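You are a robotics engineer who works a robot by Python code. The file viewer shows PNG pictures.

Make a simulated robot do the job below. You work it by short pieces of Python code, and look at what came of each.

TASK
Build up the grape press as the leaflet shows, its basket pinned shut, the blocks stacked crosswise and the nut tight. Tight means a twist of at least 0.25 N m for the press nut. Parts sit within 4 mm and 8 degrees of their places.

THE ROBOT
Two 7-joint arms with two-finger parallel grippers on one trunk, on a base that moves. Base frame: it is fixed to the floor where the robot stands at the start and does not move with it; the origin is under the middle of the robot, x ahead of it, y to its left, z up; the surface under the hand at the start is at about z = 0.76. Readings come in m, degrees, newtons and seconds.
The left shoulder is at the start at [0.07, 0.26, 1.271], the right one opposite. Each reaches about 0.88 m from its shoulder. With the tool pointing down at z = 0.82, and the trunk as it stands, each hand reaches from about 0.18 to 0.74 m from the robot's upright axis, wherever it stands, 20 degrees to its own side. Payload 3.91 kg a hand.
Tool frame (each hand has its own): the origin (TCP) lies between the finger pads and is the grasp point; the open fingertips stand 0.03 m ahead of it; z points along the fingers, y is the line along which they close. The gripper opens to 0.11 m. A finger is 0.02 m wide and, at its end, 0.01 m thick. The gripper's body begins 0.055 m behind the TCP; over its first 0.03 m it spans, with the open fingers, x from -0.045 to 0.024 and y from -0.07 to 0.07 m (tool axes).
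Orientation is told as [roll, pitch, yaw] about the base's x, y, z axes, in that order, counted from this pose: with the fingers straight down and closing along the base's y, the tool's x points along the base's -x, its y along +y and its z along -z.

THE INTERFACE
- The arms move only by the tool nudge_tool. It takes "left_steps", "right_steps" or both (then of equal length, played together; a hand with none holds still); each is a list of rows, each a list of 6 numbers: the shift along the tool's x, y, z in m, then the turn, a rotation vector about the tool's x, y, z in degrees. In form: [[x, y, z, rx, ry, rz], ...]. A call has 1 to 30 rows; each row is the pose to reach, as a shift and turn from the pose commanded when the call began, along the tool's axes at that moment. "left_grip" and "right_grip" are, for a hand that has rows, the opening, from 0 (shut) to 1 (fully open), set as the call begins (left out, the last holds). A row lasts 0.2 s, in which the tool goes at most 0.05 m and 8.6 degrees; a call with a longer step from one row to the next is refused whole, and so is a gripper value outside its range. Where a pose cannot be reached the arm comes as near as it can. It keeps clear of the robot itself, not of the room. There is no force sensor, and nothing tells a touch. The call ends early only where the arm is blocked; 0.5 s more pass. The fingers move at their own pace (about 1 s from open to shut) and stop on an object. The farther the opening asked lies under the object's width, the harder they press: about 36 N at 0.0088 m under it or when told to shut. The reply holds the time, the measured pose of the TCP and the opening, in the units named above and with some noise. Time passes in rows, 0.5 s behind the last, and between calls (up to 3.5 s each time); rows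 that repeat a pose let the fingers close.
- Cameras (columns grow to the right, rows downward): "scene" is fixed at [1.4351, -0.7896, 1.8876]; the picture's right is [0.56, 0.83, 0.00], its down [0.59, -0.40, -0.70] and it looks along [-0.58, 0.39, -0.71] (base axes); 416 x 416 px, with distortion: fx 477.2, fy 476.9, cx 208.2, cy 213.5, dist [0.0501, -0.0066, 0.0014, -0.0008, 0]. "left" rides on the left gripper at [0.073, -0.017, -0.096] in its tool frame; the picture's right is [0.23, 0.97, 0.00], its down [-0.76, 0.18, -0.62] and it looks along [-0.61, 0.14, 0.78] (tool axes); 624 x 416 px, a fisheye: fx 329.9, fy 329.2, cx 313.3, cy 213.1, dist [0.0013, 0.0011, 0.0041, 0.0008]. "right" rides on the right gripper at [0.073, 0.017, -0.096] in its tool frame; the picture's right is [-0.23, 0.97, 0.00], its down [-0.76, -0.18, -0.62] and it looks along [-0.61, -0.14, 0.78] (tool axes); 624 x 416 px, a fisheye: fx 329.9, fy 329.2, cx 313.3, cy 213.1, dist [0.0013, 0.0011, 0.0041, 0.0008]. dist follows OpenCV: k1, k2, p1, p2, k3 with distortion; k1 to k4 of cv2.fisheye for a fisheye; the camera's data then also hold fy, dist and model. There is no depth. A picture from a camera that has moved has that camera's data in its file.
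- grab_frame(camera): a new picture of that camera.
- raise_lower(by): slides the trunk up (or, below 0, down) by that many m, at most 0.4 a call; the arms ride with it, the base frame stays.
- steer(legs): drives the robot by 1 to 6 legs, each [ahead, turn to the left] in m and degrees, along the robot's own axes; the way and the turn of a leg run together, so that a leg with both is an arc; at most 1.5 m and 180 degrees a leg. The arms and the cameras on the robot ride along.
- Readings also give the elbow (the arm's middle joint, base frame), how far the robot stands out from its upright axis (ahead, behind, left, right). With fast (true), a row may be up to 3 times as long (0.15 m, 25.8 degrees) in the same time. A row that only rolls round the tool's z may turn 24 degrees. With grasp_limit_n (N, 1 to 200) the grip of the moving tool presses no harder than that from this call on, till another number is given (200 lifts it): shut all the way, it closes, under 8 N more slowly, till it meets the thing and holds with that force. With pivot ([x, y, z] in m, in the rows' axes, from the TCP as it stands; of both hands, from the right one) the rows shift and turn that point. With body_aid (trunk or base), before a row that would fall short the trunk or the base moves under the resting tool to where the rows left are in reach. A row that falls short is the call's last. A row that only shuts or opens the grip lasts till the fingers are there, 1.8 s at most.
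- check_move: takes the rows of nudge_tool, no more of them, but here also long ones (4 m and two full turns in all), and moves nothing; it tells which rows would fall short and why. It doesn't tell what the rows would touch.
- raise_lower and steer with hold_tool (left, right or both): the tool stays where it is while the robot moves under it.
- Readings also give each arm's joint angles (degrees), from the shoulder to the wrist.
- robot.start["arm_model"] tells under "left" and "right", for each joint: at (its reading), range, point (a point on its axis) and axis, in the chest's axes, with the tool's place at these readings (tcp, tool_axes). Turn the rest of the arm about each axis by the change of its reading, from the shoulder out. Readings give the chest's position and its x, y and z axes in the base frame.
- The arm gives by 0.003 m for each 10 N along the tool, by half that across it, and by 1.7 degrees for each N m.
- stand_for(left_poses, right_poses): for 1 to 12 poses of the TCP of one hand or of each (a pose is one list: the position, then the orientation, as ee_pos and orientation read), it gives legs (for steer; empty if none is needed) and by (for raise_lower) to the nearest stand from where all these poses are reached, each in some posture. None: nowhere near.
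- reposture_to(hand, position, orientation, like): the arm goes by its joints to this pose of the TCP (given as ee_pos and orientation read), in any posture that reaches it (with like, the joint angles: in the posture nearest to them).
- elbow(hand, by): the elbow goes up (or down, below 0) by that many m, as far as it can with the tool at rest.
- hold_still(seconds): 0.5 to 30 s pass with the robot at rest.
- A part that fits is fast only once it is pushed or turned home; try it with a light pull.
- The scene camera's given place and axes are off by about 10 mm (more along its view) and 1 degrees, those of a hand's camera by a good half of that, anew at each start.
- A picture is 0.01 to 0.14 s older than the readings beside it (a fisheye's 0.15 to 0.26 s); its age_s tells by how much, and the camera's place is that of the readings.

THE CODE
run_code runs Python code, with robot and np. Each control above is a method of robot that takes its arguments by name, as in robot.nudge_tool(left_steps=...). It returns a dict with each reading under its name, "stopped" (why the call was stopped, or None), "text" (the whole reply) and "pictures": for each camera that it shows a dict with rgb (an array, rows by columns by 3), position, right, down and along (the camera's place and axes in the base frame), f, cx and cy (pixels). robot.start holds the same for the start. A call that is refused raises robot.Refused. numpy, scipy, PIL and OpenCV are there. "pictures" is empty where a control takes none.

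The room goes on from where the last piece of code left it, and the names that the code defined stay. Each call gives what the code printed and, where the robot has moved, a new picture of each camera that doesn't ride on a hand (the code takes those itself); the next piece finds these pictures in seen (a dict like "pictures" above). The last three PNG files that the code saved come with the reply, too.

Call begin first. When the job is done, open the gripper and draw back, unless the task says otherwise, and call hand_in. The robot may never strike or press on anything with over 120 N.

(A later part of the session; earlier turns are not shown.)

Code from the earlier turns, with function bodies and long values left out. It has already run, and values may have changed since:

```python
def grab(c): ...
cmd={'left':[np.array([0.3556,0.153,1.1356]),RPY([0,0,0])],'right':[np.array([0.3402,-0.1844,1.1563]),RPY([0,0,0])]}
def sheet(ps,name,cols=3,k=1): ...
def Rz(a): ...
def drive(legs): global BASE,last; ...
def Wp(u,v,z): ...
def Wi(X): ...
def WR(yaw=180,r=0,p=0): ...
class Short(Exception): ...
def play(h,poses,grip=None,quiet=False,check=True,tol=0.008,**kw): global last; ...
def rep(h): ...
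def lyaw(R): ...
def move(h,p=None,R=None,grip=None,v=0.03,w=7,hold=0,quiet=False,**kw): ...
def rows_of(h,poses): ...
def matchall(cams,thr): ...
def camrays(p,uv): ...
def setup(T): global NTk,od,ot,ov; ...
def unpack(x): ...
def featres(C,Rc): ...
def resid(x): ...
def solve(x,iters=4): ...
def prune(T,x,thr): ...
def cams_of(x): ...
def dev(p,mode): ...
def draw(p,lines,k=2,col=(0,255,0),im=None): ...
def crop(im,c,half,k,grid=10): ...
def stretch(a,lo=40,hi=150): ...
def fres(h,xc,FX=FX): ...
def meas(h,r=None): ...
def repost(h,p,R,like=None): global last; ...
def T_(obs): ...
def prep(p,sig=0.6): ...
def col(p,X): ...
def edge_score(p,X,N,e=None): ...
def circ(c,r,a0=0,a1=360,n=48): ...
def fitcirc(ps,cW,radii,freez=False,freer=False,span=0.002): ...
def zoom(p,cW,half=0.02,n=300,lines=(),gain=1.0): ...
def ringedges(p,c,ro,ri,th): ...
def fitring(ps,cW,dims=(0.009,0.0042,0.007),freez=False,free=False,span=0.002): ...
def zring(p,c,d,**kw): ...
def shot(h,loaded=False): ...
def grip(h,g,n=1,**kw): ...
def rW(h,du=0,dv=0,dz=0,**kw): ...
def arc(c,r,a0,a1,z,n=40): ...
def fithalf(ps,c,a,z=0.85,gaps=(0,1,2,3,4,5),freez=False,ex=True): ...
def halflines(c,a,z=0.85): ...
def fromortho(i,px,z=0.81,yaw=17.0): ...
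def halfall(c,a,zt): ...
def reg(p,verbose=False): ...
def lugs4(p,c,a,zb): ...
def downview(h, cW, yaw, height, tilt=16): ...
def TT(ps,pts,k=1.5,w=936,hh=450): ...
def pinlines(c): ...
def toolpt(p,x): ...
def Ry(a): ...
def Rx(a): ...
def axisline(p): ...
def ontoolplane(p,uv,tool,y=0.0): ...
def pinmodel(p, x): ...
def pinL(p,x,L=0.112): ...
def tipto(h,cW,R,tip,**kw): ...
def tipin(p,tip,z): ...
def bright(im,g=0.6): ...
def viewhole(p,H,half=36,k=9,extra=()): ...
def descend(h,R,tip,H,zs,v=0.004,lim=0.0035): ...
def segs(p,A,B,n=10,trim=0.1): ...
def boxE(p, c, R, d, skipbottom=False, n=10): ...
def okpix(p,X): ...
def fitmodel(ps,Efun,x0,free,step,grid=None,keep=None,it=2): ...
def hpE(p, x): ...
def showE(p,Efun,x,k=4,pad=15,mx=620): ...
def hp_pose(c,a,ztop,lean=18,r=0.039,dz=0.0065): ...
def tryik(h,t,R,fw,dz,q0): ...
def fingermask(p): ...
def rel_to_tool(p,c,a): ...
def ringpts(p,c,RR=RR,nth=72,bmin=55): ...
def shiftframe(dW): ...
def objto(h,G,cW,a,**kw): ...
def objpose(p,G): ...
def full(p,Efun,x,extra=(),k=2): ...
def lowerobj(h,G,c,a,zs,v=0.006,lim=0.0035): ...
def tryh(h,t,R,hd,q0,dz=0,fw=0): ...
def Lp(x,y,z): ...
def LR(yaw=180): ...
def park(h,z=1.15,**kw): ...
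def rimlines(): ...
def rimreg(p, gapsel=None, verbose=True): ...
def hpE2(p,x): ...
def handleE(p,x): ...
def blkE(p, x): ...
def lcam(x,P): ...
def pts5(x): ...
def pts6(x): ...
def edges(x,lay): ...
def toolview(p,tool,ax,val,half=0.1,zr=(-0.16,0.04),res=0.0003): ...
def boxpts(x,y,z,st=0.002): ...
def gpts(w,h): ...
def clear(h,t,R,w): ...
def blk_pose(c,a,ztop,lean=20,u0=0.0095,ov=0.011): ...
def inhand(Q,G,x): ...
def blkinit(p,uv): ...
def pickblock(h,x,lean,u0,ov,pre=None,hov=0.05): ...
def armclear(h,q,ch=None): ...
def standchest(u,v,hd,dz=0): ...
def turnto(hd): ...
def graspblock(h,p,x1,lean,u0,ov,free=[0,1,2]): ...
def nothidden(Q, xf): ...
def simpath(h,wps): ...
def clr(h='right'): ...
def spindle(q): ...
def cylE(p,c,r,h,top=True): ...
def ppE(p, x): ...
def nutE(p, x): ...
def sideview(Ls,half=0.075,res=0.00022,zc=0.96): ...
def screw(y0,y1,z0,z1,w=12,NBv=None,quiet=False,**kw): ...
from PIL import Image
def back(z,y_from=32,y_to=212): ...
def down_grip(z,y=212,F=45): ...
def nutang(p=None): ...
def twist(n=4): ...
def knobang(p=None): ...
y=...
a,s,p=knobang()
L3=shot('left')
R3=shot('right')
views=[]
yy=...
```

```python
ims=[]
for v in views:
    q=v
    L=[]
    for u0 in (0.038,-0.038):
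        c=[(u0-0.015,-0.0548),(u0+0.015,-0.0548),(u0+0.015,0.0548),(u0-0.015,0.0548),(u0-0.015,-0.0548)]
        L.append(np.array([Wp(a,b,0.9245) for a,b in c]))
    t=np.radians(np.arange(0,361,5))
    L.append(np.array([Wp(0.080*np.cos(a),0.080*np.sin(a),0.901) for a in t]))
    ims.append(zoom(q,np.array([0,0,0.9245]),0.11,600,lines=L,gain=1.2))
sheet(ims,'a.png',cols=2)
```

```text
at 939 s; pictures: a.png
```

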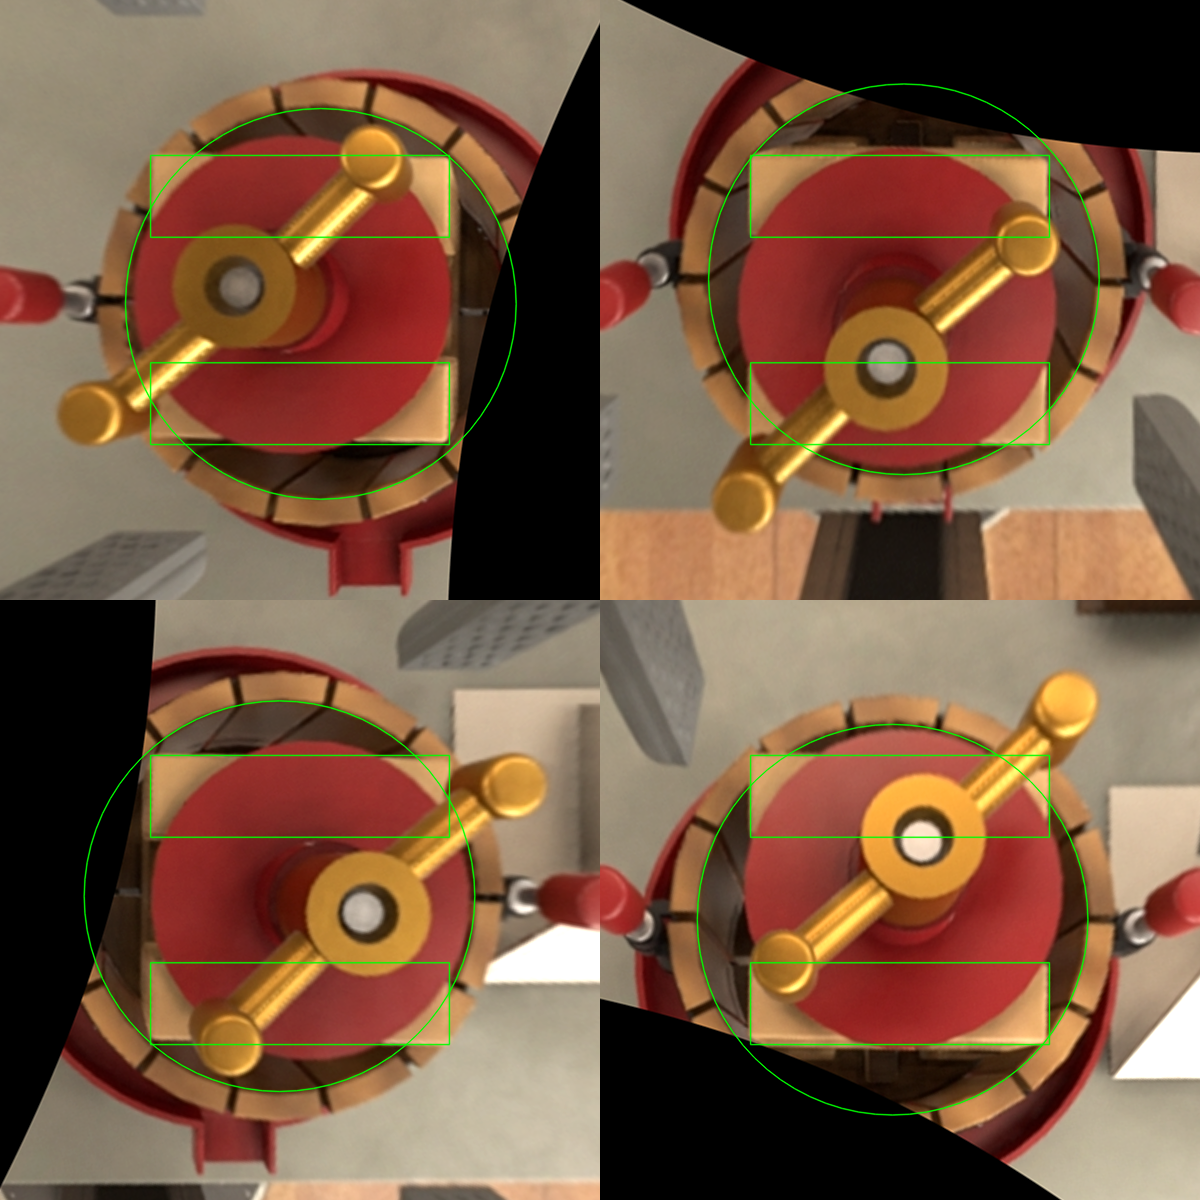

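```python
screw(350,180,0.9987,0.9987,w=15,quiet=True)
try:
    move('right',Wp(0.02,0,1.13),WR(180),quiet=True)
except Exception as ex: print('lift',ex)
rep('right')
print(Wi(Lp(0.45,0.26,1.15)),Wi(Lp(0.45,-0.26,1.15)))
Lf=shot('left')
Image.fromarray(Lf['rgb'][::-1,::-1]).resize((1248,832),Image.LANCZOS).save('a.png')
```

```text
right W [0.0183 0.0001 1.1315] w 0.1097 | err(W) mm [-1.7  0.1  1.5] deg [ 0.3 -0.2  0.3] | q [123.2, 5.3, -108.1, 114.3, -62.4, 24.0, 20.2] 
[0.0446 0.2937 1.15  ] [ 0.0514 -0.2262  1.15  ]
at 944 s; pictures: scene, a.png
```

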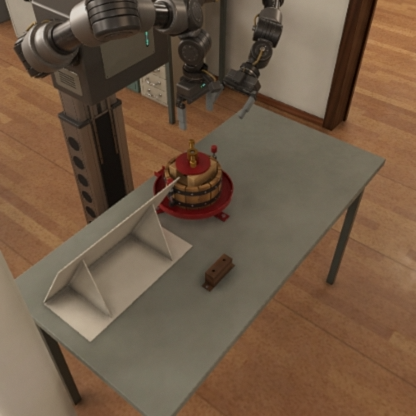

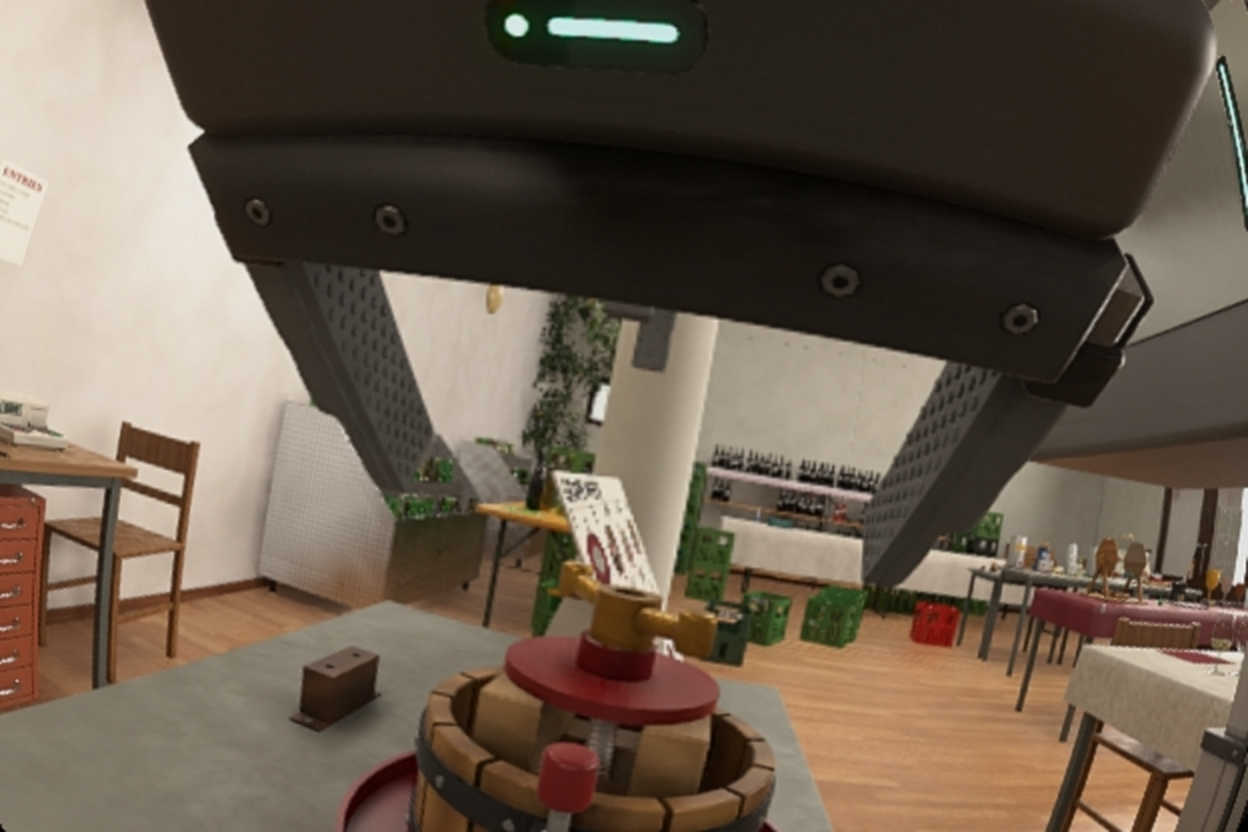

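```python
try:
    move('left',Wp(0.02,0.27,1.04),WR(270)@Ry(-20),quiet=True,hold=1)
    Lf=shot('left')
    Image.fromarray(Lf['rgb'][::-1,::-1]).resize((1248,832),Image.LANCZOS).save('a.png')
except Exception as ex: print('view',ex)
rep('left')
for h in ('left','right'):
    try: park(h)
    except Exception as ex: print(h,ex)
    rep(h)
robot.hold_still(seconds=2)
S=grab('scene') if 'grab' in globals() else None
Image.fromarray(S['rgb'][100:300,100:300]).resize((900,900),Image.LANCZOS).save('b.png')
```

```text
left W [0.0208 0.2697 1.0405] w 0.11 | err(W) mm [ 0.8 -0.3  0.5] deg [-0.2 -0.2 -0.2] | q [112.0, 49.1, -119.1, 127.8, -52.3, 8.7, 77.1] 
left W [0.0447 0.2932 1.1498] w 0.11 | err(W) mm [ 0.  -0.5 -0.2] deg [-0.1 -0.  -0.2] | q [131.6, 35.6, -121.5, 122.2, -67.9, 25.1, -7.6] 
right W [ 0.0493 -0.2262  1.15  ] w 0.1097 | err(W) mm [-2.1  0.   0. ] deg [ 0.1  0.1 -0.2] | q [130.2, 36.4, -120.2, 121.9, -69.4, 24.5, -8.7]
at 953 s; pictures: scene, a.png, b.png
```

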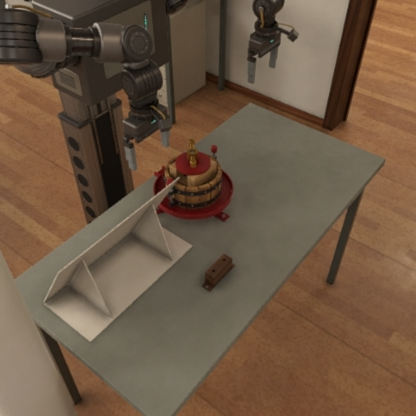

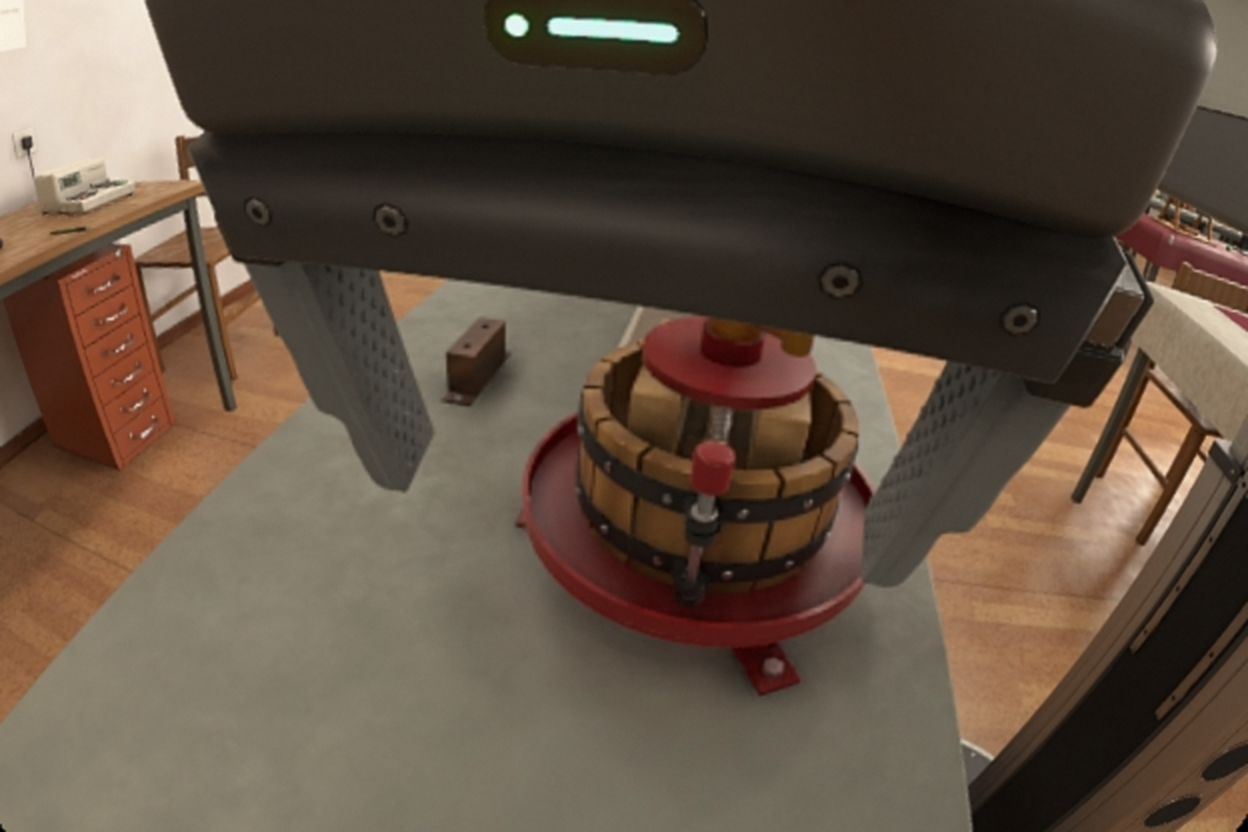

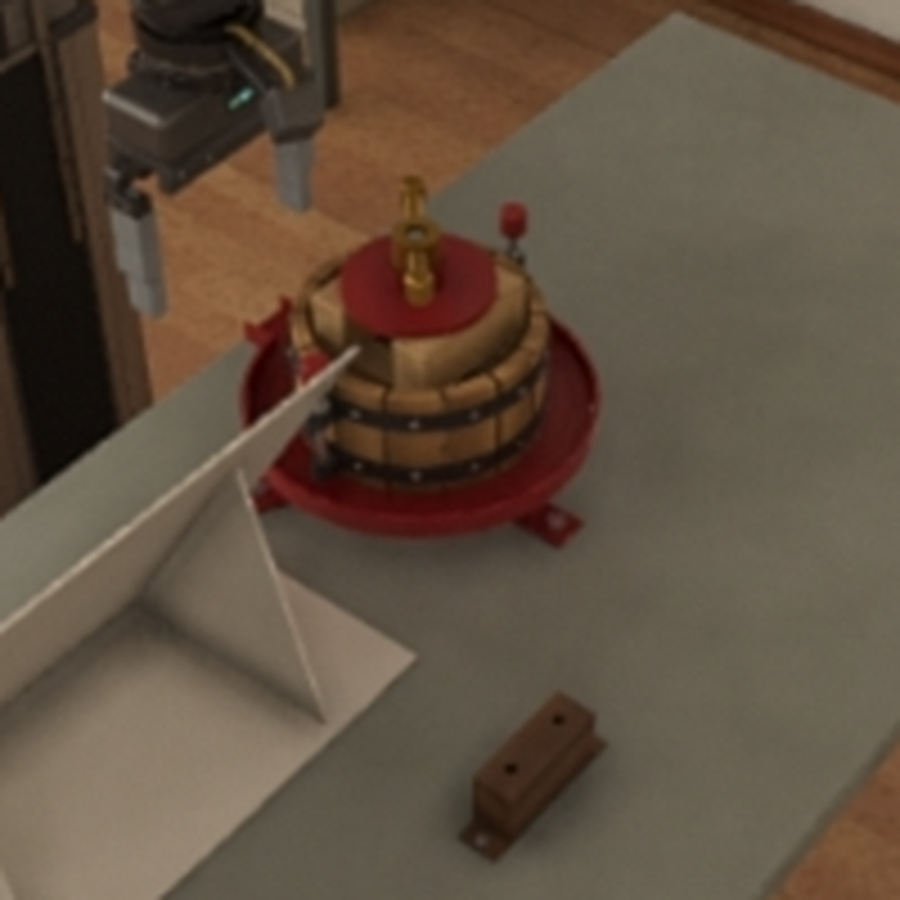

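Request:
hand_in()

```text
Handed in.
```

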